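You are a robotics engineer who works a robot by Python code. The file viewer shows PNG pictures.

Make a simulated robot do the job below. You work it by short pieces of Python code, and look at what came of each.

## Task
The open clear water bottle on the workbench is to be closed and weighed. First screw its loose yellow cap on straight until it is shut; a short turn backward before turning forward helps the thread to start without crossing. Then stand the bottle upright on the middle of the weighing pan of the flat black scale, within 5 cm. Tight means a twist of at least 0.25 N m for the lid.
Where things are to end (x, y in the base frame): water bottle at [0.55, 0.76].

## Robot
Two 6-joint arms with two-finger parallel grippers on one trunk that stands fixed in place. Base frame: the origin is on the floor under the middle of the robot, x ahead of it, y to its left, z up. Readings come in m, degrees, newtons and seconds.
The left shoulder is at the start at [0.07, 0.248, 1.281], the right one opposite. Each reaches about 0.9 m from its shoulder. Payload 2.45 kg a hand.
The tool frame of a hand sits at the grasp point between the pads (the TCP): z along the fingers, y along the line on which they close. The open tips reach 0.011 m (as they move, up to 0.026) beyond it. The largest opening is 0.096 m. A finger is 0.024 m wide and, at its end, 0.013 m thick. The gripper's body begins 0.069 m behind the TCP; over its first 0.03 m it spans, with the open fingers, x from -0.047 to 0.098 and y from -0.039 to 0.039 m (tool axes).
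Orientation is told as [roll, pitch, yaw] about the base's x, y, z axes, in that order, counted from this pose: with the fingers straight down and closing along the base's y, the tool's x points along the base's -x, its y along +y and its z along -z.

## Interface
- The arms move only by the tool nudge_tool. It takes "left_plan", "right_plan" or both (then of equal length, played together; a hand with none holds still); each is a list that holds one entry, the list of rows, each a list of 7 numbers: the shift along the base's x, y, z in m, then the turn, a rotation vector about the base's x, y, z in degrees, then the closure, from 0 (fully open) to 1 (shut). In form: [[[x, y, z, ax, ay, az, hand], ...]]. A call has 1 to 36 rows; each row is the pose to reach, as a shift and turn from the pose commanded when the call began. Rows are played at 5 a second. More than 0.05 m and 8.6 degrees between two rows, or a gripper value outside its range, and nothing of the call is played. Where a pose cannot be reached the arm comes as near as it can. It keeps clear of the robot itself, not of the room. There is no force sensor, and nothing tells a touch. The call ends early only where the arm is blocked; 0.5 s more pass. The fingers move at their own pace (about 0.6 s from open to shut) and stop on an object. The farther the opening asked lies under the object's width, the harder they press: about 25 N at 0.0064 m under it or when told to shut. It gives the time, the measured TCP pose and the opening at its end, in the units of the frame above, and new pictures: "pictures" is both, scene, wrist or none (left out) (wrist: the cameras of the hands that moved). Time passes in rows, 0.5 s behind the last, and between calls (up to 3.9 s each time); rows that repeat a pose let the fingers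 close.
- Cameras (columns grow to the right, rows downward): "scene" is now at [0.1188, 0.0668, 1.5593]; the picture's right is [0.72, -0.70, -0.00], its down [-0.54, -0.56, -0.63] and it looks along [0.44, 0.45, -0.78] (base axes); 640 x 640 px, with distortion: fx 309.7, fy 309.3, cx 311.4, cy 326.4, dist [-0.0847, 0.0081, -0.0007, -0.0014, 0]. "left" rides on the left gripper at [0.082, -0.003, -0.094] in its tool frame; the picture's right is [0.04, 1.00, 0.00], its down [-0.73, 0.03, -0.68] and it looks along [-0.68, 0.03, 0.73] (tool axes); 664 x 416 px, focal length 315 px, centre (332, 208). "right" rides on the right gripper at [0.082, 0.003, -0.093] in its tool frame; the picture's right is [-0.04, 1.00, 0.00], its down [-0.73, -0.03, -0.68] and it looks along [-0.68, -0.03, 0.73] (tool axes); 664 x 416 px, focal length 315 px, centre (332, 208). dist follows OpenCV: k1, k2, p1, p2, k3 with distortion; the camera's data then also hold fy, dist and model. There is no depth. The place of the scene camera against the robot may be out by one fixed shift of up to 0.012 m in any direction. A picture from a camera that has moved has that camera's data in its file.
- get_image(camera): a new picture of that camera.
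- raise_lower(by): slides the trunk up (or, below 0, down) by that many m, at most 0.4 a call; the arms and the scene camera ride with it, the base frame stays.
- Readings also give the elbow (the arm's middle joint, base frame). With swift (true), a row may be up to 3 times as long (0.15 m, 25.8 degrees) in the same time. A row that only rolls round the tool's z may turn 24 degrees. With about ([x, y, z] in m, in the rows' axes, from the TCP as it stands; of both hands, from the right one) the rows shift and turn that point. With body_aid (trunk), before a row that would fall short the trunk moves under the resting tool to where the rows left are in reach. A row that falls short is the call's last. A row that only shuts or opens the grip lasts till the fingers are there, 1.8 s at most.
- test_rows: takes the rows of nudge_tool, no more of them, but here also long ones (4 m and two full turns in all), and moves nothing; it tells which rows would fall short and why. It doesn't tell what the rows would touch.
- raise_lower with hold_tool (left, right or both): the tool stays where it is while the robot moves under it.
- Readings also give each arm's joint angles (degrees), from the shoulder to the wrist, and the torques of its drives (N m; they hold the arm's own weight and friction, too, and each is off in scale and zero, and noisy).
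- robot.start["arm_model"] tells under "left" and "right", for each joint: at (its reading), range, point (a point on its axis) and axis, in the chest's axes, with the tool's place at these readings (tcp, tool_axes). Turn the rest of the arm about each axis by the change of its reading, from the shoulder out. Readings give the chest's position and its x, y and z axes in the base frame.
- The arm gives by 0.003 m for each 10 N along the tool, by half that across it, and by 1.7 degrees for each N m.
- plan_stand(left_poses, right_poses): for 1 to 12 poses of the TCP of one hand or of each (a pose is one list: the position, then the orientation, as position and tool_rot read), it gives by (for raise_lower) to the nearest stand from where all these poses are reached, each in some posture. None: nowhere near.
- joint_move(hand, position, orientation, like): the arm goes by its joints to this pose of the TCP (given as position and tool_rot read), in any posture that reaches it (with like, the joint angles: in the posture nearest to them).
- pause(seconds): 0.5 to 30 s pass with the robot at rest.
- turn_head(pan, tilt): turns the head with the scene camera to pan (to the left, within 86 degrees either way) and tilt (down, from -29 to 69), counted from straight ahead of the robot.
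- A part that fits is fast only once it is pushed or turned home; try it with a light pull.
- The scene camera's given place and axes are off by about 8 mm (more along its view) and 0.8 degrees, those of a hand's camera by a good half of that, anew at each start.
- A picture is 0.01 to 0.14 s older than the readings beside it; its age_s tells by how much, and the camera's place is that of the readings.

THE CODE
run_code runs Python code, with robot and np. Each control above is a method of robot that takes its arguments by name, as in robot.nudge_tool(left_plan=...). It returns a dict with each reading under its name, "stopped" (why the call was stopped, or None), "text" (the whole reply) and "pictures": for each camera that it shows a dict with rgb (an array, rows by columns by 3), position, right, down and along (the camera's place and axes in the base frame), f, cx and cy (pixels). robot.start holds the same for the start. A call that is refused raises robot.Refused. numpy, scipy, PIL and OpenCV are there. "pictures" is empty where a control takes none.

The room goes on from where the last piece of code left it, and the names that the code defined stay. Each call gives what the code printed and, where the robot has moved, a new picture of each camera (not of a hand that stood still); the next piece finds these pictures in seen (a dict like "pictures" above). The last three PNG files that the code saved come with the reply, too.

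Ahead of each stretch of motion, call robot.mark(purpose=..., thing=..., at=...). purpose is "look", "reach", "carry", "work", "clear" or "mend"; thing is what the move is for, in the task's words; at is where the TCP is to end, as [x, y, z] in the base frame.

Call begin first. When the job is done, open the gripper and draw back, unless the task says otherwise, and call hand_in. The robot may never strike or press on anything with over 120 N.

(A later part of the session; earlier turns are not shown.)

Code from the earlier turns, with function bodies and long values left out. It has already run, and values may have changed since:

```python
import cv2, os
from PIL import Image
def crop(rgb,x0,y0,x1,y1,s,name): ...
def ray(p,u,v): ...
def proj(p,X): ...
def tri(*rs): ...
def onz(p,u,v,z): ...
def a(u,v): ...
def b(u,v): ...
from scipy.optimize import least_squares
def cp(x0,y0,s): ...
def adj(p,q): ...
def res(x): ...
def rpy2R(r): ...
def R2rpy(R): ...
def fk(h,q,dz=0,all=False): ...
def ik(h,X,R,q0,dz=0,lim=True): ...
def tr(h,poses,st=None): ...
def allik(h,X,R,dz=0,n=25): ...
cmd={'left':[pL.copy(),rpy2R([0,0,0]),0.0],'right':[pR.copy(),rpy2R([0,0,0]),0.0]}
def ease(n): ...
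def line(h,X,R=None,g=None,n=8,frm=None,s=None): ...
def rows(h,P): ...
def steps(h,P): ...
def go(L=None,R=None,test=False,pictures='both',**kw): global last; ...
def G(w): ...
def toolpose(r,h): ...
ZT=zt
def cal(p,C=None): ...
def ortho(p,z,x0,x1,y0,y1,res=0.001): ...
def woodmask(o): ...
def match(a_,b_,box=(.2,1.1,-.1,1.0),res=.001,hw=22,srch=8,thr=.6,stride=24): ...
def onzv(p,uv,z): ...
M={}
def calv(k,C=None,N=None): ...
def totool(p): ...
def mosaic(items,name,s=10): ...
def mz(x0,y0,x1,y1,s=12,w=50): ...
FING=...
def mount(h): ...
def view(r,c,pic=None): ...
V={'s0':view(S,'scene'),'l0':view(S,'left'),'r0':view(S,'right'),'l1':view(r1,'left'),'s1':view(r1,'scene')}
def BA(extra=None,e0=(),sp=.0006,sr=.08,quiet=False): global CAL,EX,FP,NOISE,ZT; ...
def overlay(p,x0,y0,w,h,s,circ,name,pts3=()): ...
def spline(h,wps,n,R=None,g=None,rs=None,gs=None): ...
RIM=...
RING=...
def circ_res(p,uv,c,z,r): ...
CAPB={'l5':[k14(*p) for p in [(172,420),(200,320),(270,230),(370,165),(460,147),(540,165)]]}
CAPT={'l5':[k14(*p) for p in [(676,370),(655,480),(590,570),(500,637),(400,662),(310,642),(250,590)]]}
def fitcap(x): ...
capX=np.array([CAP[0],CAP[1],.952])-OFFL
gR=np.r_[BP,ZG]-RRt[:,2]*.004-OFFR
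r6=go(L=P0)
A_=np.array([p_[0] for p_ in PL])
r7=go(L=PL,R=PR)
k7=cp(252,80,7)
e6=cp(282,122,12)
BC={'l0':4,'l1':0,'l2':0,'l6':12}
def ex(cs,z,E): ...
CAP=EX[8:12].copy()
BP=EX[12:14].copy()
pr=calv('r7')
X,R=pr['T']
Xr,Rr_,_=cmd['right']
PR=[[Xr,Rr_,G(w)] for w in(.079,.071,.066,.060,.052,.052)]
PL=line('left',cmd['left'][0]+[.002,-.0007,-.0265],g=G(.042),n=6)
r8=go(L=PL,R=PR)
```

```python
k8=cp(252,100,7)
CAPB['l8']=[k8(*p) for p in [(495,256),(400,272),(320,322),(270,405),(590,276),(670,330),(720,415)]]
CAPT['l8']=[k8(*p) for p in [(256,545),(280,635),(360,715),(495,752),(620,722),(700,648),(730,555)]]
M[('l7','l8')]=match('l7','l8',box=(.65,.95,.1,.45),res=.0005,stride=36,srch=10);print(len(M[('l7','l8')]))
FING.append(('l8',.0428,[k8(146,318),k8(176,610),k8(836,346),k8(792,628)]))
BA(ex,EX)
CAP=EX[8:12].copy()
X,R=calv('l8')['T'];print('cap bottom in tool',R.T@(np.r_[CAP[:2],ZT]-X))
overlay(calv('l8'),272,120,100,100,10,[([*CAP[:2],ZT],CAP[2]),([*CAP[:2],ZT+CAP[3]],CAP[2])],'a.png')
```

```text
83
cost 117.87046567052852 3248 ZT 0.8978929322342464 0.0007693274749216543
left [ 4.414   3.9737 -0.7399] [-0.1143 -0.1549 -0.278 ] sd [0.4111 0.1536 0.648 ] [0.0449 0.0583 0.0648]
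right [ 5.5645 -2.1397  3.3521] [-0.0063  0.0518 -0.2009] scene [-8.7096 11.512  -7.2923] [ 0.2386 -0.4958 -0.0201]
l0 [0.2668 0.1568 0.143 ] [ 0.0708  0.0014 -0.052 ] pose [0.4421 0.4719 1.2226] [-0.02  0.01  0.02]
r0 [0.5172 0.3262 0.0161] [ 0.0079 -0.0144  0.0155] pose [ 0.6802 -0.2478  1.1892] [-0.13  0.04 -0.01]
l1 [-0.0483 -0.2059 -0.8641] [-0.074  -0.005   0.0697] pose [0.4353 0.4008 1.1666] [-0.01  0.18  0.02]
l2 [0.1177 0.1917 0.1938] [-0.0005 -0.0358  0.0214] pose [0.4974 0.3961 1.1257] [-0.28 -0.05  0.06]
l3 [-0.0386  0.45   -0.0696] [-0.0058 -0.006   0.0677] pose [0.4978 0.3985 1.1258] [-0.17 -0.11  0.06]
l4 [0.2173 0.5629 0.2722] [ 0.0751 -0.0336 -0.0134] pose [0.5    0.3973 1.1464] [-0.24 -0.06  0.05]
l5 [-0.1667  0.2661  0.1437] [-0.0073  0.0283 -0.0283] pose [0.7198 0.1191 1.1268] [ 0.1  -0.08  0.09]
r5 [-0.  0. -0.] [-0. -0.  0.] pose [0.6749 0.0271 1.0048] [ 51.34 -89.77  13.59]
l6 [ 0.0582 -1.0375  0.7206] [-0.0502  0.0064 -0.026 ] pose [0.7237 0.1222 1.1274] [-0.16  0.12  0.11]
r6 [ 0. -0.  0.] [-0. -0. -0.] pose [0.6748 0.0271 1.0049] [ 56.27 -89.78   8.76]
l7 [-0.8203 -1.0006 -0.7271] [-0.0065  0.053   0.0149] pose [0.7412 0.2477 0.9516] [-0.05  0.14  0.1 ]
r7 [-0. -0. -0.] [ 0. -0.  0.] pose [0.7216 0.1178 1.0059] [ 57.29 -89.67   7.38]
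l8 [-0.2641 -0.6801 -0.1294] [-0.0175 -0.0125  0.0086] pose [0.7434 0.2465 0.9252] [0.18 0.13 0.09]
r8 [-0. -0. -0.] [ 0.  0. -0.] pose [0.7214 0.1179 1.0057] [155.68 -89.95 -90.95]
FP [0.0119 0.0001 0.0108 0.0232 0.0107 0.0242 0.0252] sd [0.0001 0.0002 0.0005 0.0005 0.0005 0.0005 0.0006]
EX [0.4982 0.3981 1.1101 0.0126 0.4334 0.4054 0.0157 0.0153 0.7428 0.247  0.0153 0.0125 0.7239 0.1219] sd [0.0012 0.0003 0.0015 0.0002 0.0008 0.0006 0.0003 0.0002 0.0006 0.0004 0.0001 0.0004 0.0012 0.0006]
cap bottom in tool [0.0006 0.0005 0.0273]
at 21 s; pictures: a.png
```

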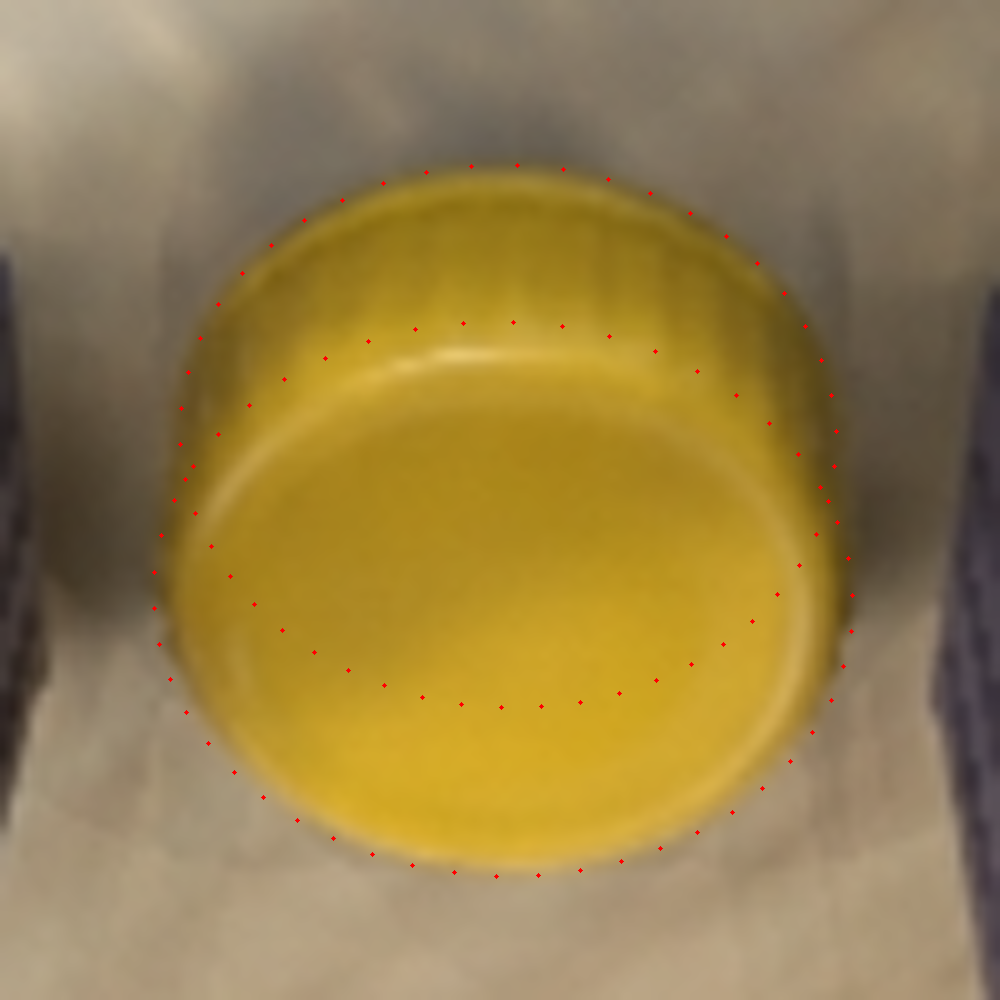

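```python
X=cmd['left'][0]+[-.0005,.0004,.0003];Rr=cmd['left'][1]
r9=go(L=[[X,Rr,G(w)] for w in(.036,.031,.024,.018,.018)])
V['l9']=view(r9,'left')
crop(V['l9']['rgb'],252,100,392,240,7,'a.png')
```

```text
time_s: 23.1
left_position: [0.7432, 0.2466, 0.9265]
left_tool_rot: [0.0, 0.3, -0.1]
left_width: 0.0311
left_joint angles: [89.5, -0.1, 0.0, 25.7, 0.0, -63.8, 0.1]
left_joint torques: [24.73, 0.11, -0.1, -6.9, -0.12, -0.22, 0.14]
left_elbow: [0.4461, 0.2475, 1.2455]
right_position: [0.7213, 0.1186, 1.0055]
right_tool_rot: [177.7, -89.8, -112.9]
right_width: 0.0611
right_joint angles: [88.2, -17.6, 0.0, 51.4, 126.5, -65.7, -151.7]
right_joint torques: [32.79, 1.16, -0.99, -6.17, 0.52, -0.69, 0.38]
right_elbow: [0.4251, -0.1347, 1.2353]
left joints allow a turn about the tool's z of: [170.0, -170.0]
trunk travel left (down, up): [-0.765, 0.075]
chest position: [0.0062, 0.0008, 1.2795]
chest axes: [[1.0, 0.0, -0.0049], [0.0, 1.0, -0.0005], [0.0049, 0.0005, 1.0]]
head pan, tilt: [45.9, 50.9]
left meas-cmd mm [-2.4364 -1.3034  2.7   ]
right meas-cmd mm [-2.8    -1.4905  0.5   ]
at 23 s; pictures: scene, right, left, a.png
```

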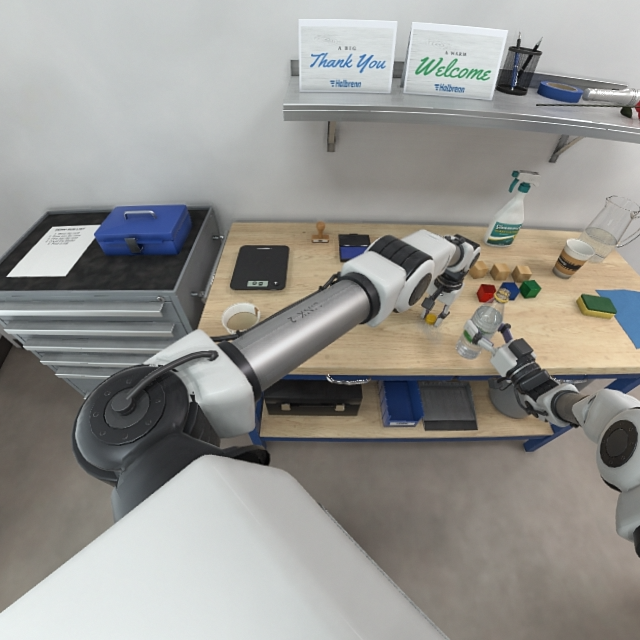

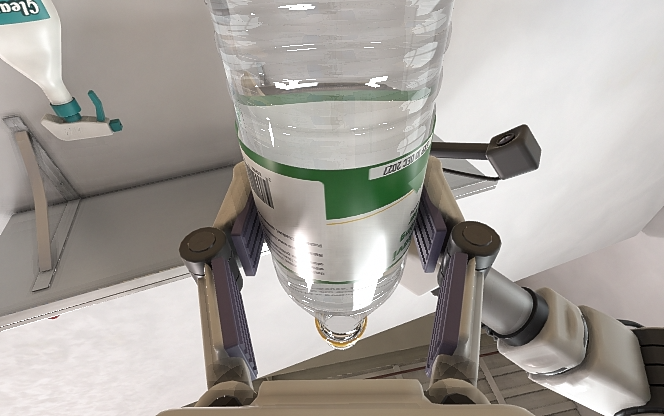

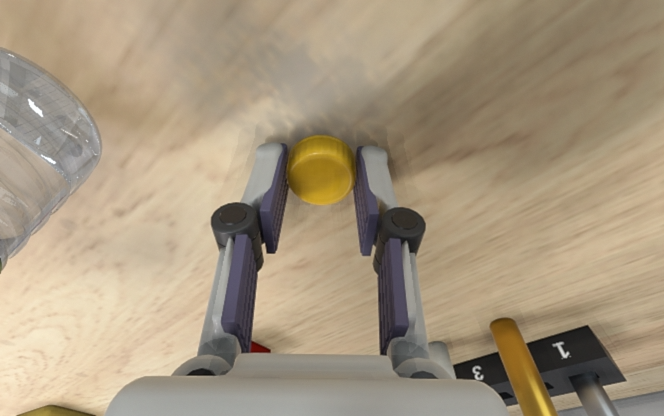

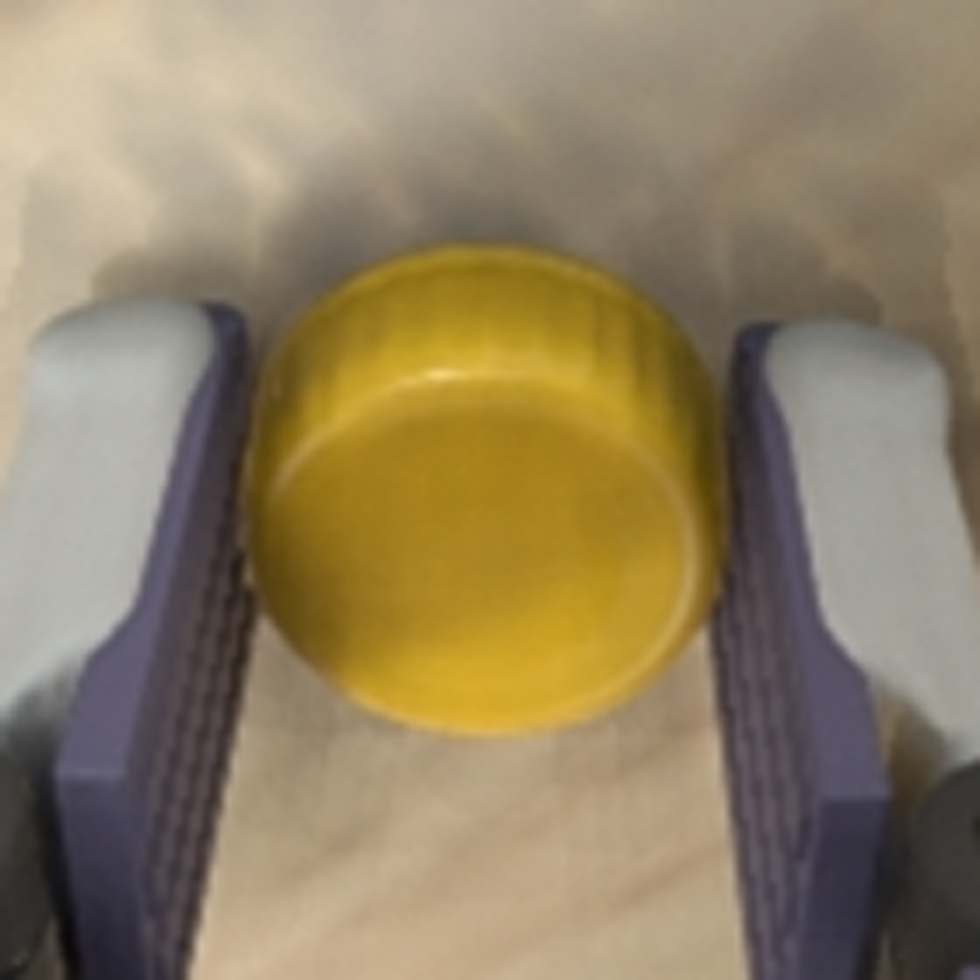

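```python
OFFL=np.array([-.0012,-.002,.0022])
hov=np.array([.7239,.1219,1.148])-OFFL
X0=cmd['left'][0]
n=23;k=np.arange(1,n+1)
rate=np.clip(np.minimum((k-5)/4,(n+1-k)/4),0,1);rs=np.cumsum(rate)/rate.sum()
PL=spline('left',[[X0[0],X0[1],1.06],[X0[0]-.003,X0[1]+.005,1.19],[.73,.17,1.19],[*hov[:2],1.185],hov],n,R=rpy2R([0,0,100]),rs=rs)
for p_ in PL:
    X,R,_=p_;cam=X+R@np.array([.085,0,-.094]);print(X.round(3),R2rpy(R)[2].round(),'cam dist',np.linalg.norm(cam[:2]-BP).round(3),'z',cam[2].round(3),'tcp dist',np.linalg.norm(X[:2]-BP).round(3))
go(L=PL,test=True)
```

```text
[0.746 0.248 0.925] 0.0 cam dist 0.141 z 1.019 tcp dist 0.128
[0.746 0.248 0.93 ] 0.0 cam dist 0.141 z 1.024 tcp dist 0.128
[0.746 0.248 0.938] 0.0 cam dist 0.141 z 1.032 tcp dist 0.128
[0.746 0.248 0.949] 0.0 cam dist 0.141 z 1.043 tcp dist 0.128
[0.746 0.248 0.963] 0.0 cam dist 0.141 z 1.057 tcp dist 0.128
[0.745 0.248 0.979] 2.0 cam dist 0.139 z 1.073 tcp dist 0.128
[0.745 0.247 0.997] 5.0 cam dist 0.134 z 1.091 tcp dist 0.127
[0.745 0.247 1.017] 10.0 cam dist 0.127 z 1.111 tcp dist 0.127
[0.744 0.245 1.039] 17.0 cam dist 0.116 z 1.133 tcp dist 0.125
[0.744 0.243 1.062] 23.0 cam dist 0.105 z 1.156 tcp dist 0.123
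[0.743 0.239 1.085] 30.0 cam dist 0.092 z 1.179 tcp dist 0.118
[0.741 0.233 1.107] 37.0 cam dist 0.079 z 1.201 tcp dist 0.112
[0.74  0.224 1.129] 43.0 cam dist 0.064 z 1.223 tcp dist 0.103
[0.738 0.212 1.148] 50.0 cam dist 0.048 z 1.242 tcp dist 0.091
[0.735 0.197 1.163] 57.0 cam dist 0.036 z 1.257 tcp dist 0.076
[0.732 0.179 1.173] 63.0 cam dist 0.035 z 1.267 tcp dist 0.058
[0.73  0.161 1.176] 70.0 cam dist 0.046 z 1.27 tcp dist 0.04
[0.728 0.146 1.174] 77.0 cam dist 0.061 z 1.268 tcp dist 0.024
[0.726 0.134 1.168] 83.0 cam dist 0.073 z 1.262 tcp dist 0.012
[0.725 0.127 1.16 ] 90.0 cam dist 0.08 z 1.254 tcp dist 0.005
[0.725 0.124 1.152] 95.0 cam dist 0.082 z 1.246 tcp dist 0.003
[0.725 0.124 1.147] 98.0 cam dist 0.083 z 1.241 tcp dist 0.002
[0.725 0.124 1.146] 100.0 cam dist 0.083 z 1.24 tcp dist 0.002
left 23 (np.float64(0.02363963535060431), np.float64(6.666666666666681))
every row is in reach
at 23 s; pictures: scene
```

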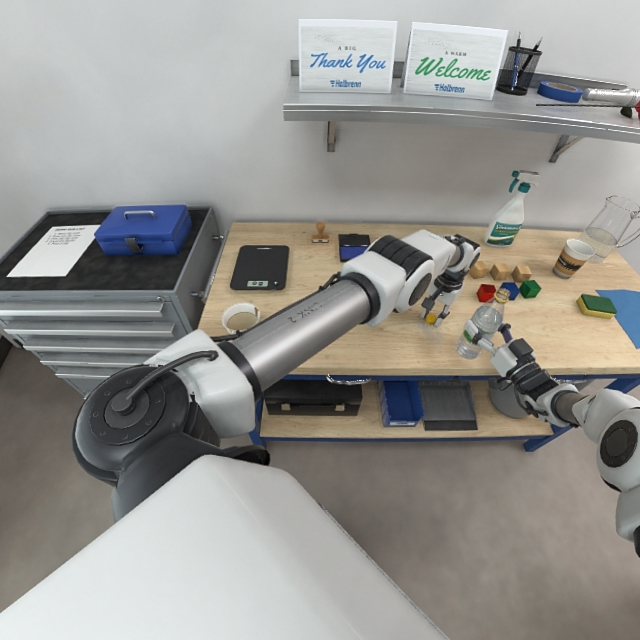

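```python
robot.mark(purpose='carry',thing='yellow cap',at=[.724,.122,1.135])
r10=go(L=PL)
V['l10']=view(r10,'left');V['r10']=view(r10,'right',robot.get_image(camera='right')['pictures']['right']);V['s10']=view(r10,'scene')
crop(V['l10']['rgb'],272,90,372,215,9,'a.png')
crop(V['r10']['rgb'],292,290,392,390,9,'b.png')
crop(V['s10']['rgb'],470,250,550,330,10,'c.png')
```

```text
time_s: 28.9
left_position: [0.7227, 0.1233, 1.1469]
left_tool_rot: [-0.1, -0.1, 100.0]
left_width: 0.0311
left_joint angles: [116.4, -11.7, 0.0, 42.5, 5.2, -73.2, 109.0]
left_joint torques: [24.82, 2.27, -0.02, -8.29, 0.1, -0.13, 0.09]
left_elbow: [0.4121, 0.1713, 1.4137]
right_position: [0.7214, 0.1186, 1.0055]
right_tool_rot: [149.5, -89.9, -84.6]
right_width: 0.0611
right_joint angles: [88.2, -17.6, 0.0, 51.4, 126.4, -65.7, -151.7]
right_joint torques: [32.15, 1.57, -1.07, -7.18, 0.51, -0.84, 0.28]
right_elbow: [0.4251, -0.1347, 1.2353]
left joints allow a turn about the tool's z of: [280.0, -60.0]
trunk travel left (down, up): [-0.765, 0.075]
chest position: [0.0064, 0.0007, 1.2795]
chest axes: [[1.0, 0.0, -0.005], [0.0, 1.0, -0.0004], [0.005, 0.0004, 1.0]]
head pan, tilt: [45.9, 50.9]
left meas-cmd mm [-2.4 -0.6  1.1]
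right meas-cmd mm [-2.7    -1.4905  0.5   ]
at 29 s; pictures: scene, right, left, a.png, b.png, c.png
```

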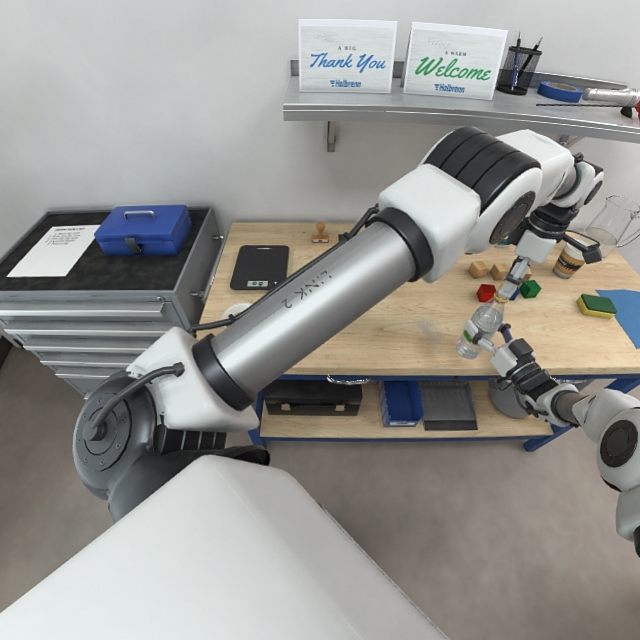

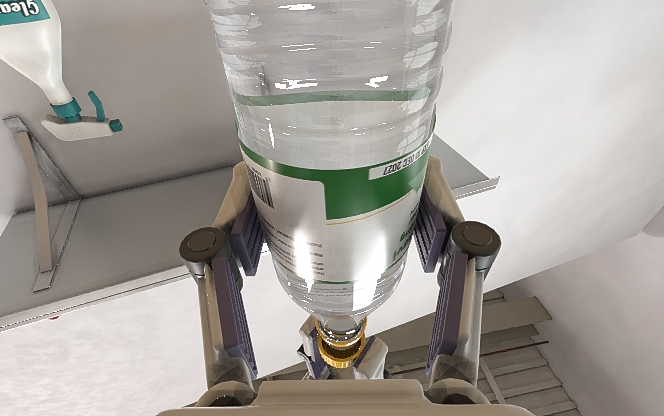

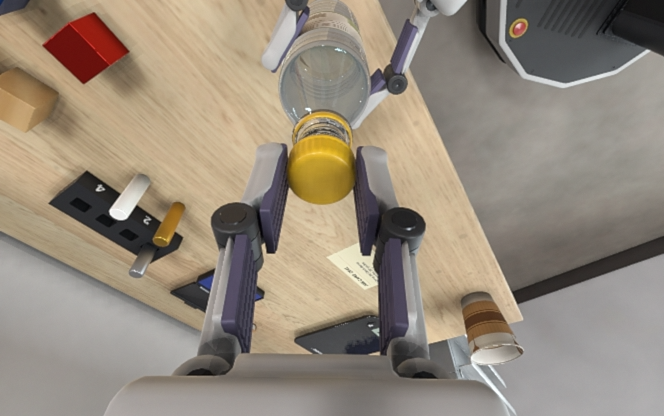

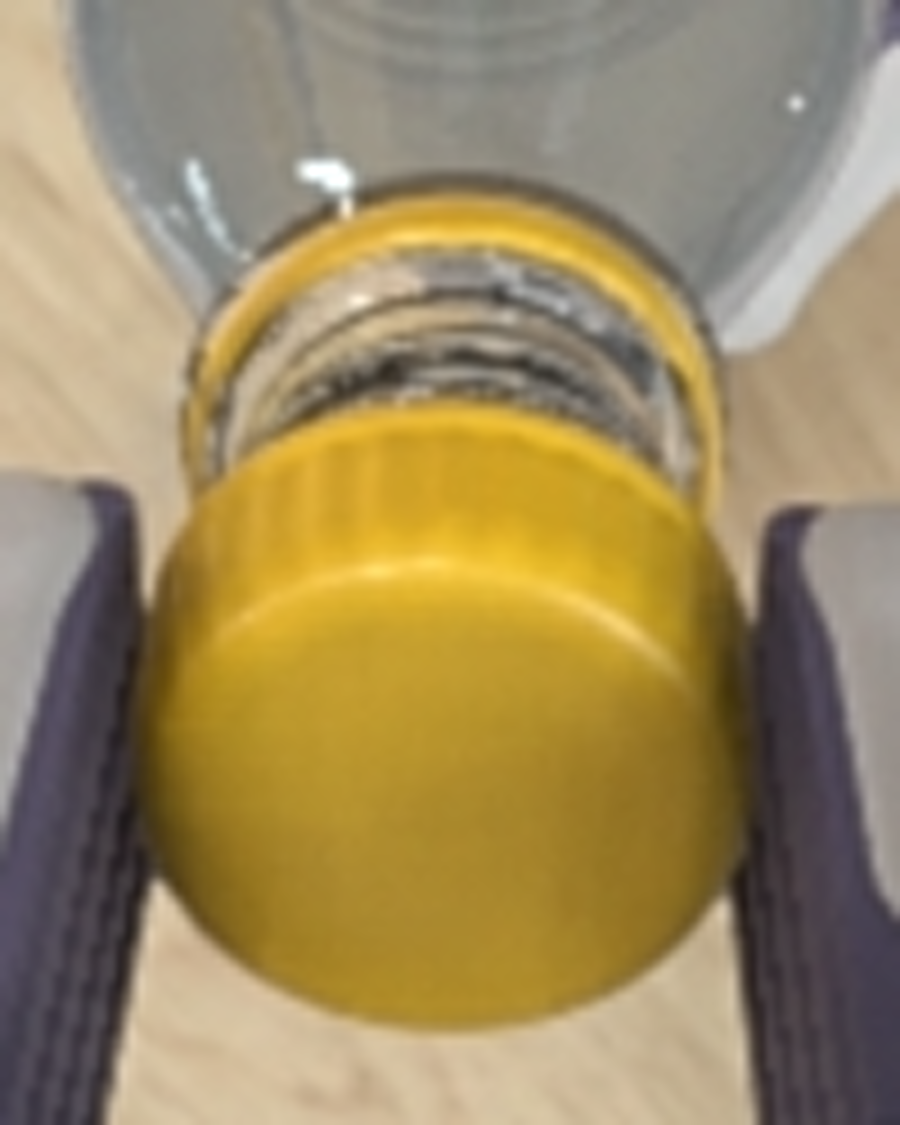

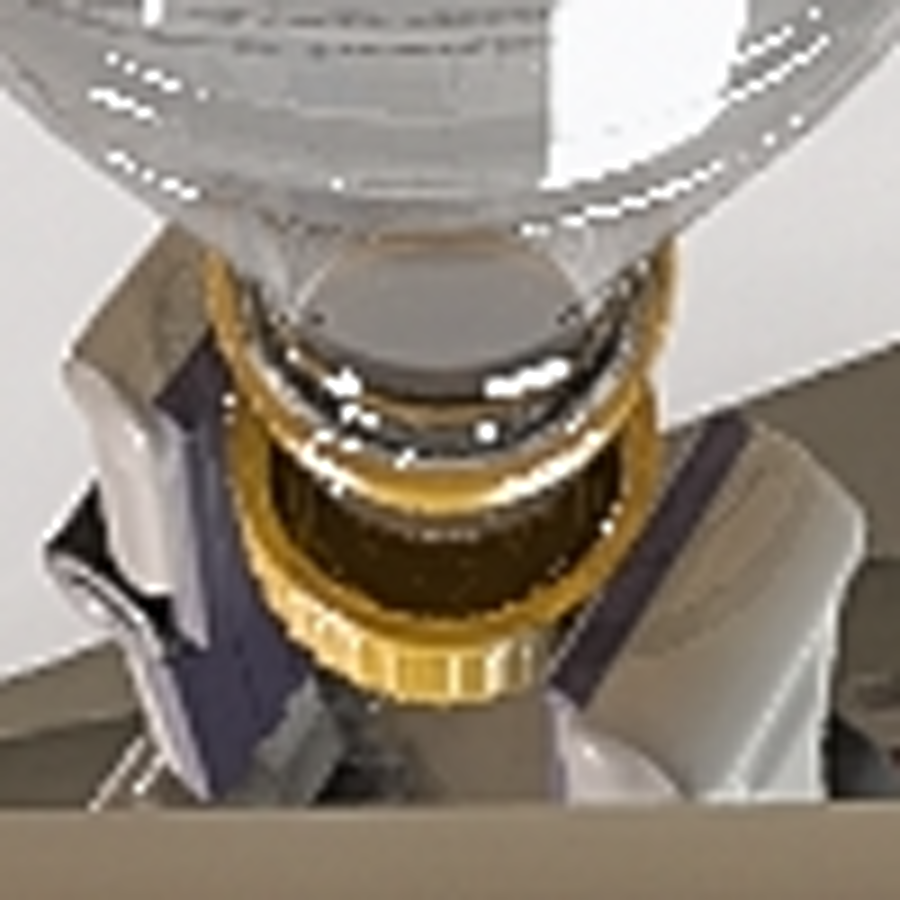

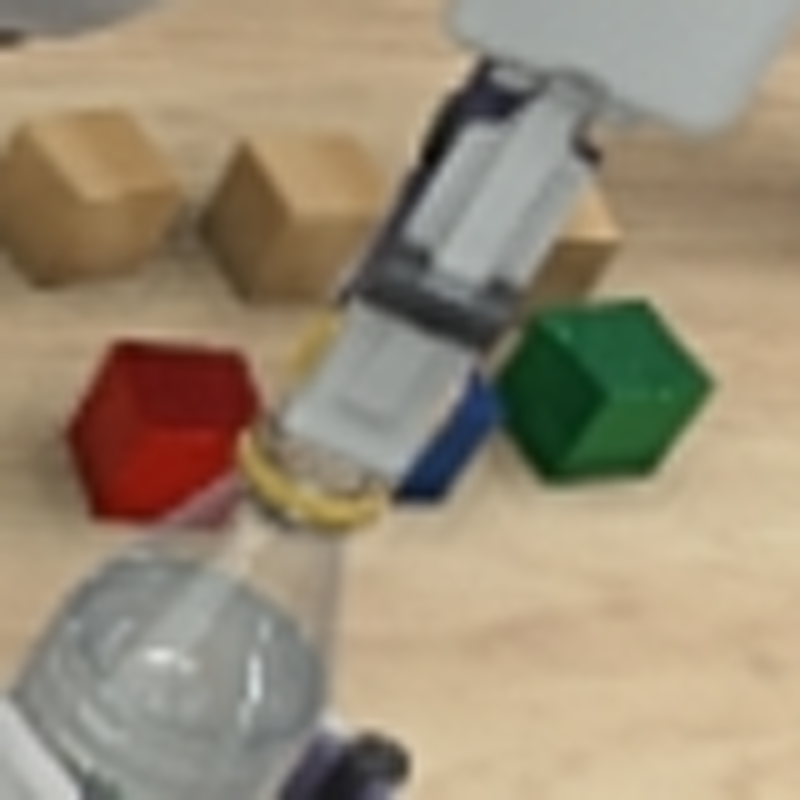

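```python
bx=(.3,1.1,0,.8)
for o in('l2','l6','l0','l7'):M[(o,'l10')]=match(o,'l10',box=bx,srch=10,thr=.65,stride=28);print(o,len(M[(o,'l10')]))
M[('l8','l9')]=match('l8','l9',box=(.65,.95,.1,.45),res=.0005,stride=50,srch=10)
k10=cp(272,90,9)
RING['l10']=[k10(*p) for p in [(455,194),(350,212),(265,270),(203,365),(560,212),(650,275),(708,370)]]
FING.append(('l10',.0311,[k10(132,495),None,k10(768,520),None]));FING.pop()
CAPB['l9']=[k8(*p) for p in [(485,243),(390,259),(310,309),(260,392),(580,263),(660,317),(710,402)]]
CAPT['l9']=[k8(*p) for p in [(247,532),(270,622),(350,702),(485,738),(610,709),(690,635),(722,542)]]
HB=[k10(*p) for p in [(450,405),(330,423),(230,478),(165,560),(570,428),(670,490),(735,580)]]
HT=[k10(*p) for p in [(140,760),(175,880),(280,985),(445,1033),(600,1000),(705,905),(750,780)]]
def ex(cs,z,E):
    r=[]
    for k in RING:
        j={**BC,'l10':14}[k];c=E[j:j+2]
        if k in RIM:r+=[circ_res(cs[k],RIM[k],c,E[2],E[3])]
        r+=[circ_res(cs[k],RING[k],c,E[2]-E[6],E[7])]
    for k in CAPB:
        j=16 if k=='l9' else 8
        r+=[circ_res(cs[k],CAPB[k],E[j:j+2],z+.0003,E[10]),circ_res(cs[k],CAPT[k],E[j:j+2],z+E[11],E[10]-.0003)]
    return r
BA(ex,np.r_[EX[:14],BP,CAP[:2]])
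X,R=calv('l9')['T'];ct=R.T@(np.r_[EX[16:18],ZT]-X);print('cap in tool l9',ct)
p=calv('l10');X,R=p['T'];print('mouth in tool',R.T@(np.r_[EX[14:16],EX[2]]-X))
cw=X+R@ct
def f(x):return np.r_[circ_res(p,HB,x[:2],cw[2]+.0003,EX[10]),circ_res(p,HT,x[:2],cw[2]+EX[11],EX[10]-.0003)]
s=least_squares(f,cw[:2],x_scale=.001);print('cap world',cw,s.x,s.cost,'mouth',EX[14:16],EX[2])
overlay(p,272,90,100,125,9,[([*s.x,cw[2]],EX[10]),([*s.x,cw[2]+EX[11]],EX[10]),([*EX[14:16],EX[2]-EX[6]],EX[7]),([*EX[14:16],EX[2]],EX[3])],'a.png')
overlay(calv('r10'),292,290,100,100,9,[([*s.x,cw[2]],EX[10]),([*EX[14:16],EX[2]-EX[6]+.003],EX[7])],'b.png')
```

```text
l2 38
l6 10
l0 47
l7 7
cost 128.2282720055543 3589 ZT 0.8981938137104899 0.0007023200915801842
left [ 4.5628  3.8702 -0.8582] [-0.1481 -0.1712 -0.3025] sd [0.3757 0.1468 0.6164] [0.0427 0.0497 0.0624]
right [ 5.6543 -2.244   3.303 ] [-0.0369  0.0419 -0.2276] scene [-8.7251 11.4681 -7.4238] [ 0.2546 -0.5101 -0.0026]
l0 [0.1977 0.1498 0.1338] [ 0.059  -0.0033 -0.0566] pose [0.442  0.4719 1.2226] [-0.03  0.    0.02]
r0 [ 0.599   0.5005 -0.0085] [ 0.0108 -0.0149  0.018 ] pose [ 0.6803 -0.2476  1.1892] [-0.12  0.04 -0.01]
l1 [-0.0538 -0.1613 -0.8655] [-0.0889 -0.0052  0.0635] pose [0.4353 0.4009 1.1666] [-0.02  0.18  0.01]
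l2 [0.1149 0.2705 0.2169] [-0.0152 -0.0358  0.014 ] pose [0.4974 0.3962 1.1257] [-0.3  -0.05  0.05]
l3 [-0.0584  0.4787 -0.0451] [-0.0154 -0.0086  0.0631] pose [0.4978 0.3986 1.1258] [-0.18 -0.11  0.05]
l4 [0.1919 0.5924 0.3001] [ 0.0641 -0.0345 -0.0183] pose [0.5    0.3974 1.1464] [-0.25 -0.06  0.05]
l5 [-0.1388  0.4464  0.077 ] [-0.0119  0.0261 -0.037 ] pose [0.7199 0.1192 1.1268] [ 0.09 -0.09  0.08]
r5 [0. 0. 0.] [-0. -0.  0.] pose [0.6749 0.0271 1.0048] [ 51.34 -89.77  13.59]
l6 [ 0.0661 -0.8734  0.6549] [-0.0537  0.0017 -0.0364] pose [0.7237 0.1224 1.1273] [-0.16  0.11  0.1 ]
r6 [-0. -0. -0.] [ 0. -0. -0.] pose [0.6748 0.0271 1.0049] [ 56.27 -89.78   8.76]
l7 [-0.7902 -0.7773 -0.6607] [-0.0156  0.0518  0.0066] pose [0.7412 0.2479 0.9516] [-0.06  0.13  0.09]
r7 [-0.  0.  0.] [0. 0. 0.] pose [0.7216 0.1178 1.0059] [ 57.29 -89.67   7.38]
l8 [-0.2268 -0.4469 -0.0454] [-0.0259 -0.0092 -0.0019] pose [0.7434 0.2467 0.9253] [0.17 0.13 0.08]
r8 [ 0. -0. -0.] [-0.  0. -0.] pose [0.7214 0.1179 1.0057] [155.68 -89.95 -90.95]
l9 [0.2623 0.027  0.2211] [-0.0017 -0.0032  0.0343] pose [0.7434 0.2471 0.9261] [-0.03  0.28 -0.  ]
l10 [-0.257  -1.0224 -0.2828] [-0.0283  0.1351  0.0261] pose [0.7232 0.1222 1.1475] [  0.07  -0.13 100.05]
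r10 [ 0.  0. -0.] [0. 0. 0.] pose [0.7215 0.1178 1.0058] [147.23 -89.87 -82.39]
FP [0.0119 0.0002 0.0108 0.0232 0.0107 0.0242 0.0252] sd [0.0001 0.0001 0.0005 0.0005 0.0005 0.0005 0.0006]
EX [0.498  0.3982 1.1103 0.0126 0.4333 0.4055 0.0157 0.0153 0.7426 0.2473 0.0153 0.0125 0.7237 0.122  0.7231 0.1226 0.742  0.2469] sd [0.0012 0.0003 0.0015 0.0002 0.0007 0.0006 0.0003 0.0002 0.0005 0.0003 0.0001 0.0003 0.0011 0.0005 0.0006 0.0011 0.0005 0.0003]
cap in tool l9 [ 0.0012 -0.0002  0.0279]
mouth in tool [-0.0003 -0.      0.0371]
cap world [0.7235 0.1211 1.1196] [0.7234 0.1208] 12.142396410610115 mouth [0.7231 0.1226] 1.1103457114881992
at 29 s; pictures: a.png, b.png
```

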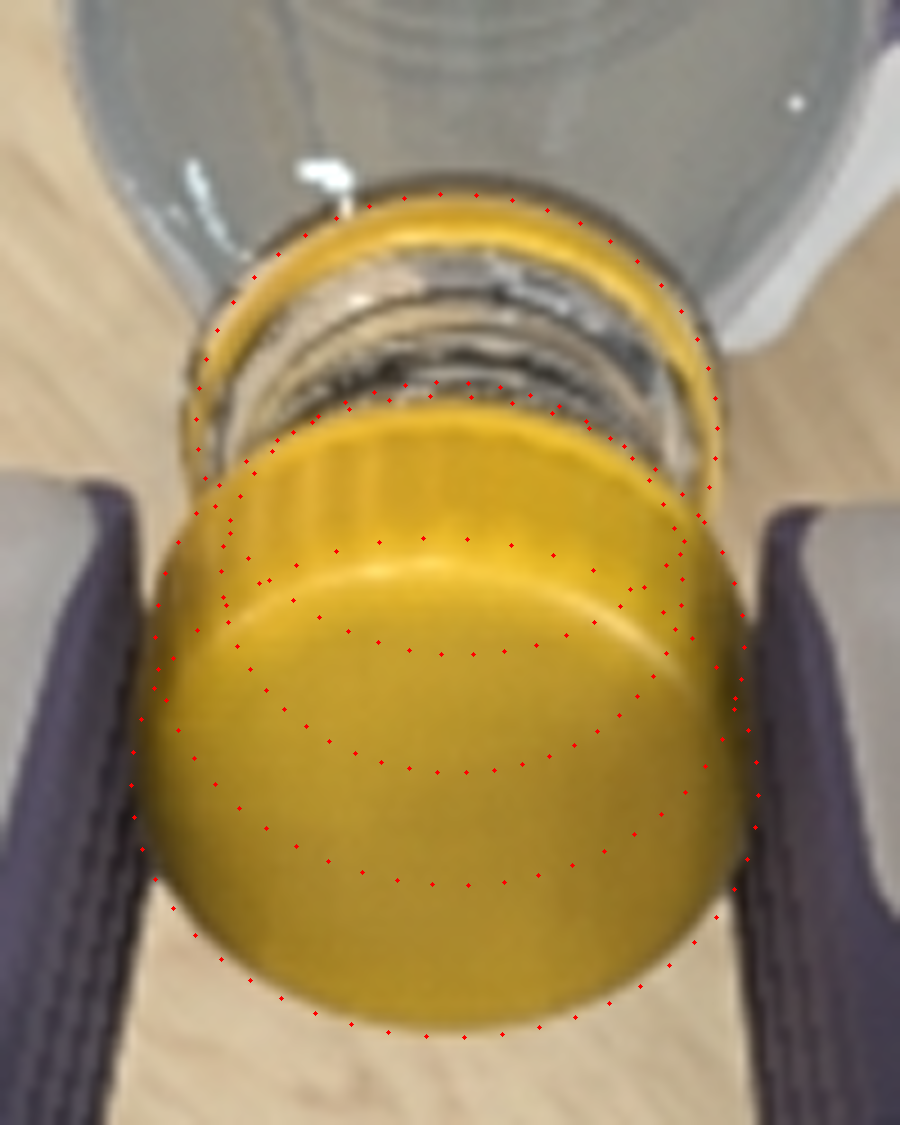

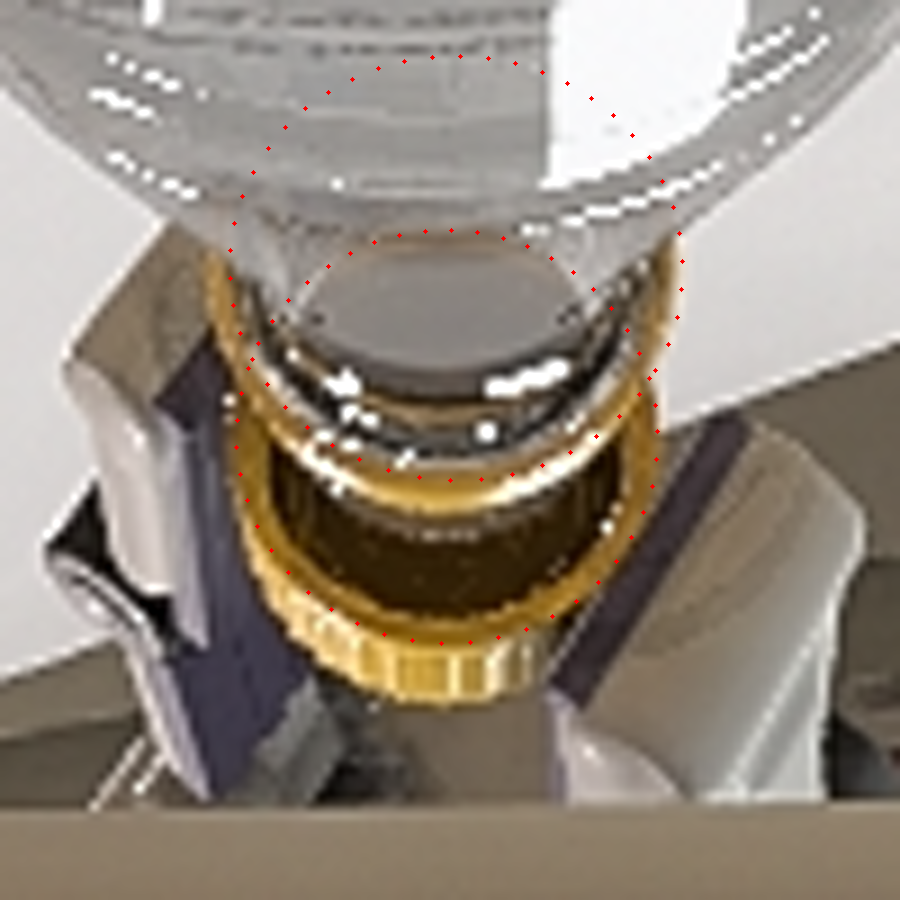

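```python
q10=cp(292,290,9);pL_=calv('l10');pR_=calv('r10')
RB=[q10(*p) for p in [(228,440),(248,530),(310,600),(440,645),(560,612),(640,520),(660,440)]]
RT=[q10(*p) for p in [(206,280),(232,385),(320,475),(440,514),(560,478),(650,380),(678,270)]]
LT=[k10(*p) for p in [(455,230),(350,248),(270,305),(560,248),(645,310)]]
def f(x):
    cx,cy,cz,mx,my,mz_,rr,hr=x[:8];pr=adj(pR_,np.r_[x[8:11],0,0,0])
    return np.r_[circ_res(pL_,HB,x[:2],cz+.0003,.0152),circ_res(pL_,HT,x[:2],cz+EX[11],.0149),circ_res(pr,RB,x[:2],cz,.0153),
      circ_res(pL_,RING['l10'],x[3:5],mz_-EX[6],rr),circ_res(pL_,LT,x[3:5],mz_-EX[6]+hr,rr-.0002),circ_res(pr,RT,x[3:5],mz_-EX[6]+hr,rr+.0002),
      x[8:11]/.001,(cz-cw[2])/.0005,(mz_-EX[2])/.002,(rr-.0154)/.0003]
s=least_squares(f,[*cw,*EX[14:16],EX[2],.0154,.004,0,0,0],x_scale=.001);print(s.x,s.cost);print(s.fun.round(1))
print('mouth-cap mm',(s.x[3:6]-s.x[:3])*1000,'cap in tool',R.T@(s.x[:3]-X))
FIT=s.x.copy()
```

```text
[ 0.7233  0.1212  1.1189  0.7232  0.1223  1.1111  0.0153  0.0039 -0.0002  0.0012  0.0007] 16.407333742265727
[-0.8 -0.4  0.5  1.9 -0.6 -0.3  1.   0.4 -1.9 -0.8  1.   0.3 -1.9  0.1  0.1  0.5 -0.2 -0.2  0.2  0.6  1.3  0.1  0.1 -0.9 -0.2  0.6 -0.4 -0.4  0.3
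  0.1 -1.7  0.8 -0.8  1.6  0.5 -0.2  0.8 -0.5 -0.9  1.1 -0.2  1.2  0.7 -1.3  0.4 -0.2]
mouth-cap mm [-0.0866  1.0801 -7.8632] cap in tool [0.0011 0.0001 0.0285]
at 29 s; pictures: none, as the robot has not moved
```

```python
X=cmd['left'][0].copy();Rr=cmd['left'][1];gC=cmd['left'][2]
P=[[X+[0,.0011*min(1,(i+1)/2),-.0145*u],Rr,gC] for i,u in enumerate(ease(7))]
r11=go(L=P)
def look(r,n):
    V['l%d'%n]=view(r,'left');V['r%d'%n]=view(r,'right',robot.get_image(camera='right')['pictures']['right'])
    l=cv2.resize(V['l%d'%n]['rgb'][100:215,272:372],None,fx=7,fy=7,interpolation=cv2.INTER_CUBIC)
    rr=cv2.resize(V['r%d'%n]['rgb'][275:390,292:392],None,fx=7,fy=7,interpolation=cv2.INTER_CUBIC)
    Image.fromarray(np.hstack([l,rr])).save('a.png')
    print('Tcam',V['l%d'%n]['Tcam'][0],R2rpy(V['l%d'%n]['Tcam'][1]))
look(r11,11)
```

```text
time_s: 30.3
left_position: [0.7235, 0.124, 1.1323]
left_tool_rot: [-0.1, -0.2, 100.0]
left_width: 0.0311
left_joint angles: [115.6, -11.6, 0.0, 43.4, 5.0, -71.6, 108.9]
left_joint torques: [24.66, 1.3, 0.2, -8.05, 0.21, 0.01, 0.14]
left_elbow: [0.4136, 0.1719, 1.4116]
right_position: [0.7215, 0.1186, 1.0055]
right_tool_rot: [134.0, -89.9, -69.3]
right_width: 0.0611
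right_joint angles: [88.2, -17.6, 0.0, 51.3, 126.5, -65.8, -151.6]
right_joint torques: [31.79, 2.34, -0.65, -7.57, 0.55, -0.59, 0.38]
right_elbow: [0.4251, -0.1347, 1.2353]
left joints allow a turn about the tool's z of: [280.0, -60.0]
trunk travel left (down, up): [-0.765, 0.075]
chest position: [0.0064, 0.0007, 1.2795]
chest axes: [[1.0, 0.0, -0.005], [0.0, 1.0, -0.0004], [0.005, 0.0004, 1.0]]
head pan, tilt: [45.9, 50.9]
left meas-cmd mm [-1.6 -1.   1. ]
right meas-cmd mm [-2.6    -1.4905  0.5   ]
Tcam [0.7237 0.125  1.1341] [ -0.027   -0.2149 100.0543]
at 30 s; pictures: scene, right, left, a.png
```

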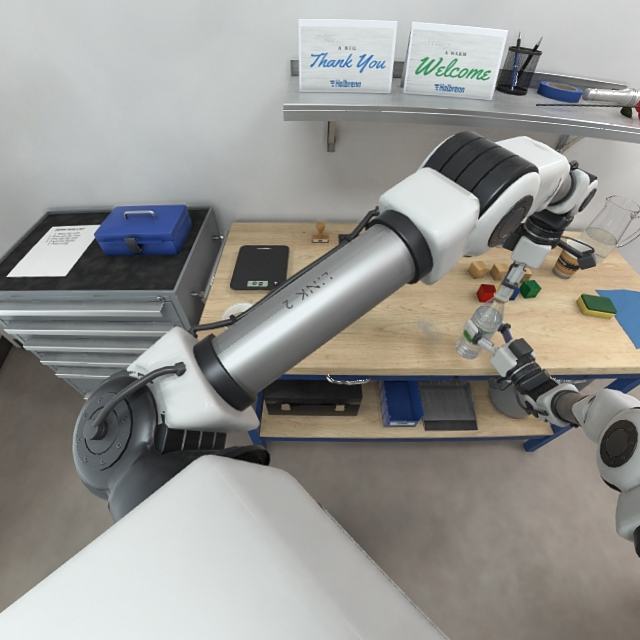

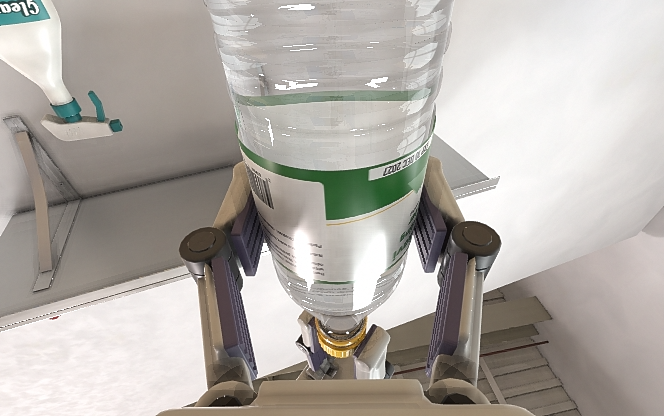

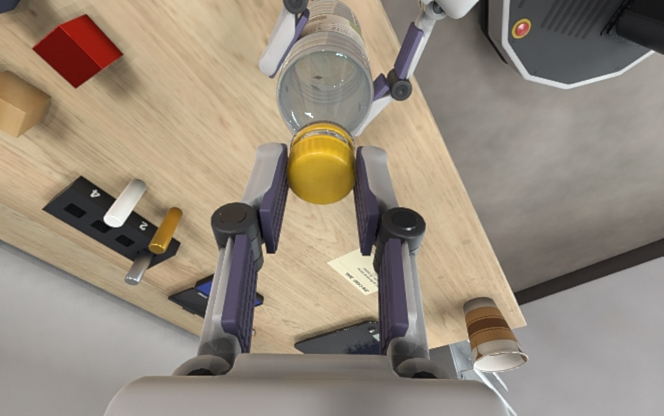

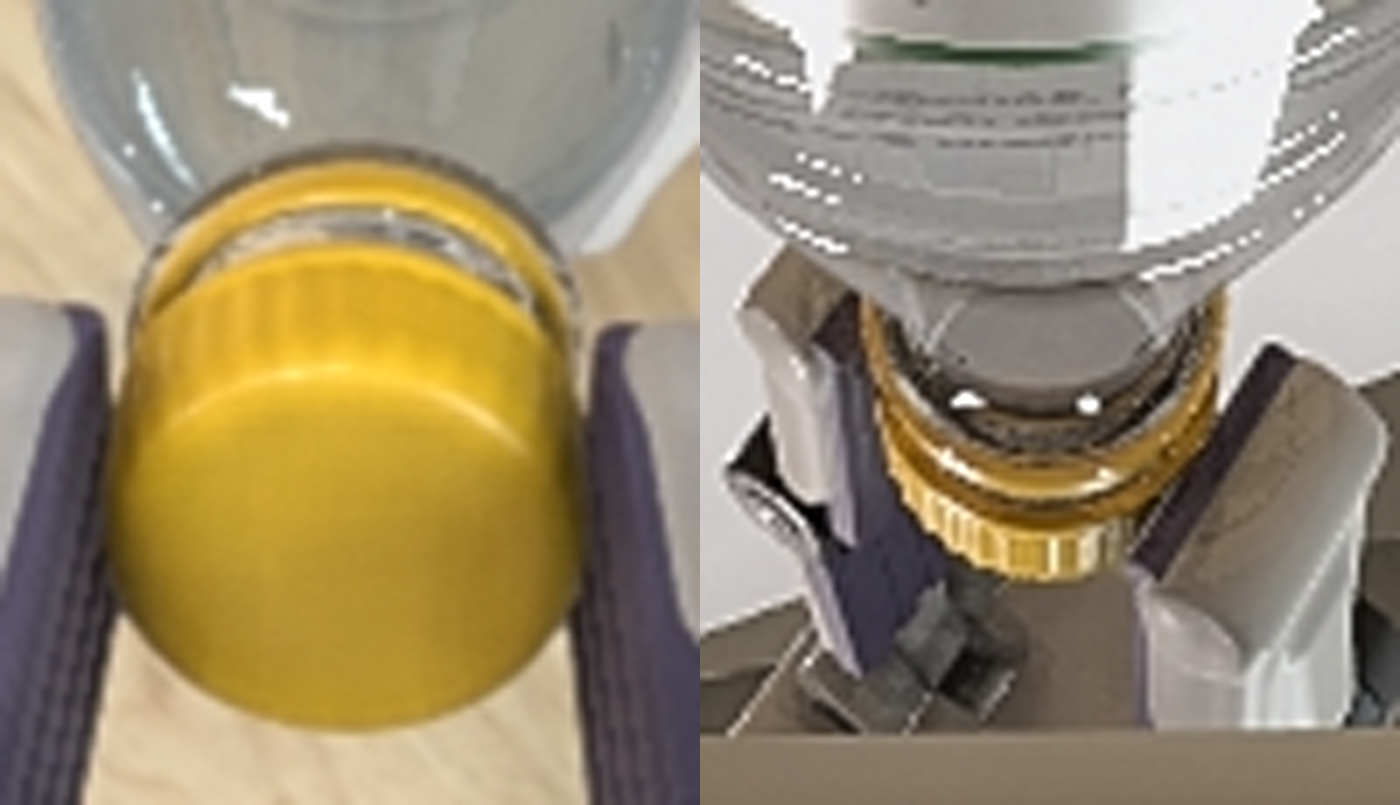

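```python
robot.mark(purpose='work',thing='yellow cap',at=[.7235,.123,1.129])
r12=go(L=line('left',cmd['left'][0]+[0,0,-.003],n=3))
look(r12,12)
```

```text
time_s: 31.0
left_position: [0.7229, 0.1252, 1.1336]
left_tool_rot: [0.1, 0.2, 100.0]
left_width: 0.0311
left_joint angles: [115.5, -11.5, 0.0, 43.5, 5.3, -71.5, 108.7]
left_joint torques: [22.17, 2.37, -0.02, -7.3, -0.47, -0.06, 0.1]
left_elbow: [0.4181, 0.1741, 1.41]
right_position: [0.7213, 0.1188, 1.0055]
right_tool_rot: [179.9, -89.9, -115.3]
right_width: 0.0611
right_joint angles: [88.1, -17.6, 0.0, 51.2, 126.4, -65.6, -151.7]
right_joint torques: [33.07, 2.65, -0.95, -7.53, 0.65, -0.95, 0.29]
right_elbow: [0.427, -0.1343, 1.2362]
left joints allow a turn about the tool's z of: [280.0, -60.0]
trunk travel left (down, up): [-0.765, 0.075]
chest position: [0.0065, -0.0002, 1.2802]
chest axes: [[1.0, -0.0001, -0.0047], [0.0001, 1.0, -0.0002], [0.0047, 0.0002, 1.0]]
head pan, tilt: [45.9, 50.9]
left meas-cmd mm [-2.2  0.2  5.3]
right meas-cmd mm [-2.8    -1.2905  0.5   ]
Tcam [0.7234 0.1252 1.1312] [  0.1529   0.0777 100.0905]
at 31 s; pictures: scene, right, a.png
```

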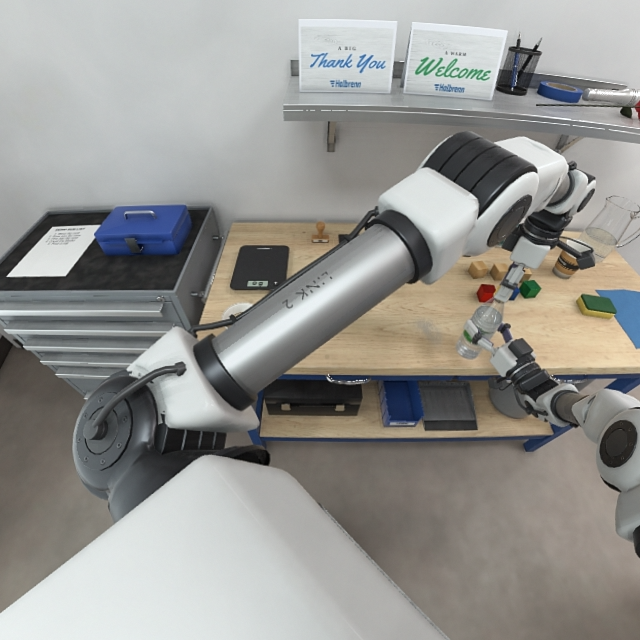

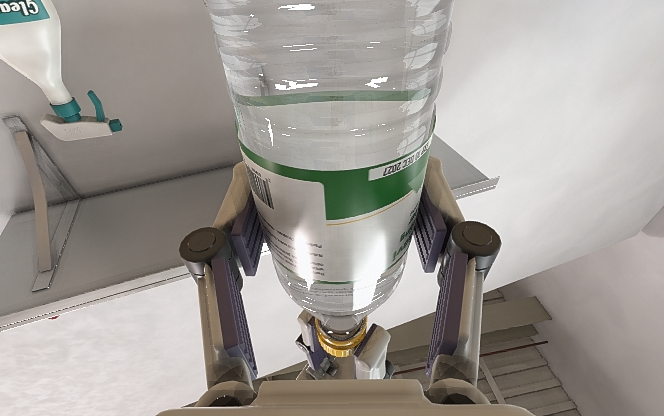

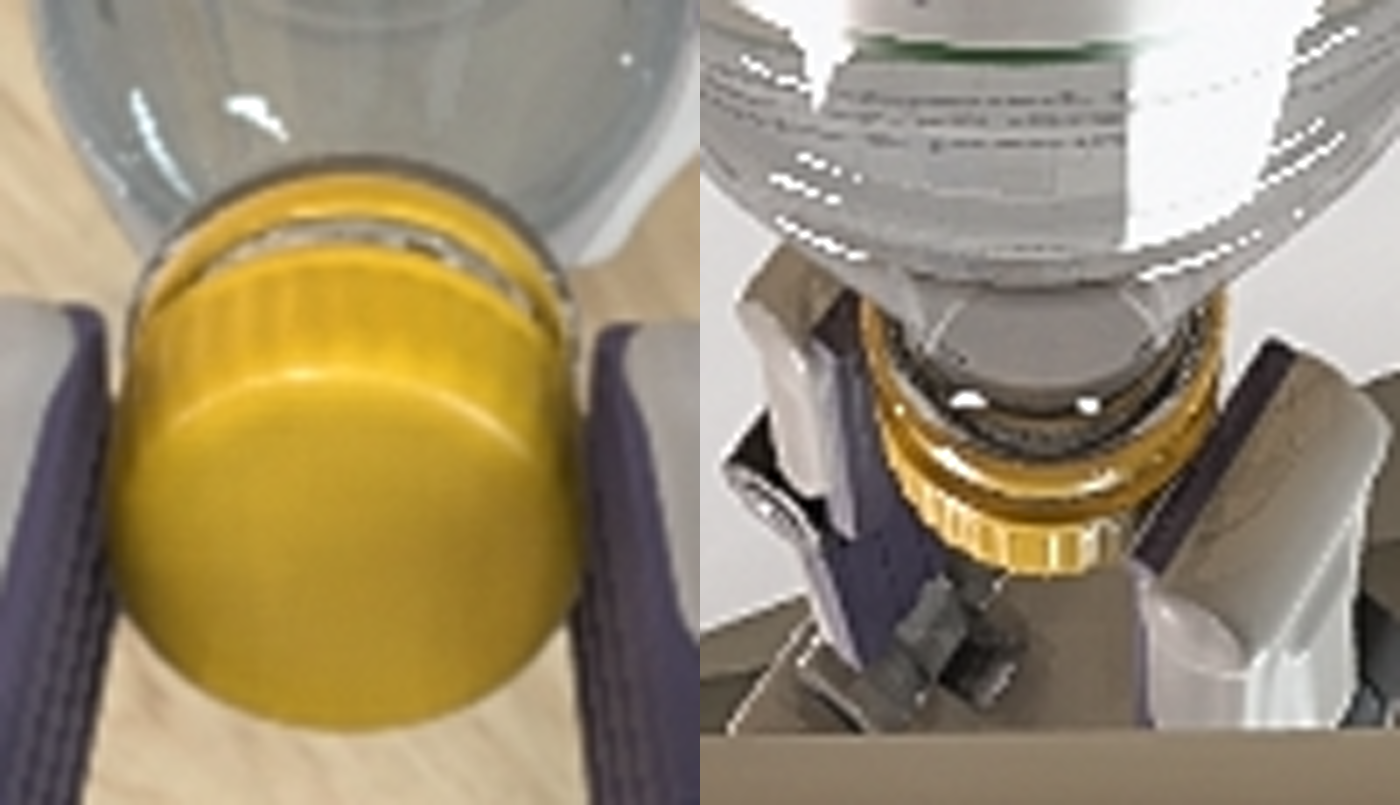

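```python
ECC=np.array([.0011,0,0])
CC=(cmd['left'][0]+cmd['left'][1]@ECC)+[0,-.0004,0];yaw=100.
def twist(y0,y1,z0,z1,s):
    P=[]
    for u in s:
        R=rpy2R([0,0,y0+(y1-y0)*u]);X=CC-R@ECC;X[2]=z0+(z1-z0)*u;P.append([X,R,gC])
    return P
def ramp(n,a=2):
    k=np.arange(1,n+1);rate=np.clip(np.minimum(k/a,(n+1-k)/a),0,1);return np.cumsum(rate)/rate.sum()
z0=cmd['left'][0][2]
P=twist(100,155,z0,z0,ramp(8));print(steps('left',P))
robot.mark(purpose='work',thing='yellow cap',at=[.7235,.123,1.132])
r13=go(L=P);yaw=155.
look(r13,13)
```

```text
(np.float64(0.00042212825958932266), np.float64(7.857142857142867))
time_s: 33.1
left_position: [0.7216, 0.1236, 1.1315]
left_tool_rot: [0.1, -0.1, 153.6]
left_width: 0.0311
left_joint angles: [115.8, -11.6, 0.0, 44.0, 5.3, -71.2, 162.4]
left_joint torques: [22.26, 2.47, -0.16, -7.68, 0.29, 0.77, 0.93]
left_elbow: [0.416, 0.1687, 1.4119]
right_position: [0.7212, 0.1187, 1.0054]
right_tool_rot: [41.0, -89.8, 25.1]
right_width: 0.0611
right_joint angles: [87.7, -17.3, 0.0, 50.0, 124.3, -65.6, -150.1]
right_joint torques: [32.35, 0.82, -1.18, -7.28, 0.52, -1.15, 0.19]
right_elbow: [0.4265, -0.1381, 1.2377]
left joints allow a turn about the tool's z of: [330.0, 0.0]
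trunk travel left (down, up): [-0.765, 0.075]
chest position: [0.0066, -0.0002, 1.2802]
chest axes: [[1.0, 0.0, -0.0047], [0.0, 1.0, -0.0002], [0.0047, 0.0002, 1.0]]
head pan, tilt: [45.9, 50.9]
left meas-cmd mm [-2.6941 -0.3816  3.2   ]
right meas-cmd mm [-2.9    -1.3905  0.4   ]
Tcam [0.7222 0.1247 1.1324] [  0.1577  -0.1493 153.6207]
at 33 s; pictures: scene, right, left, a.png
```

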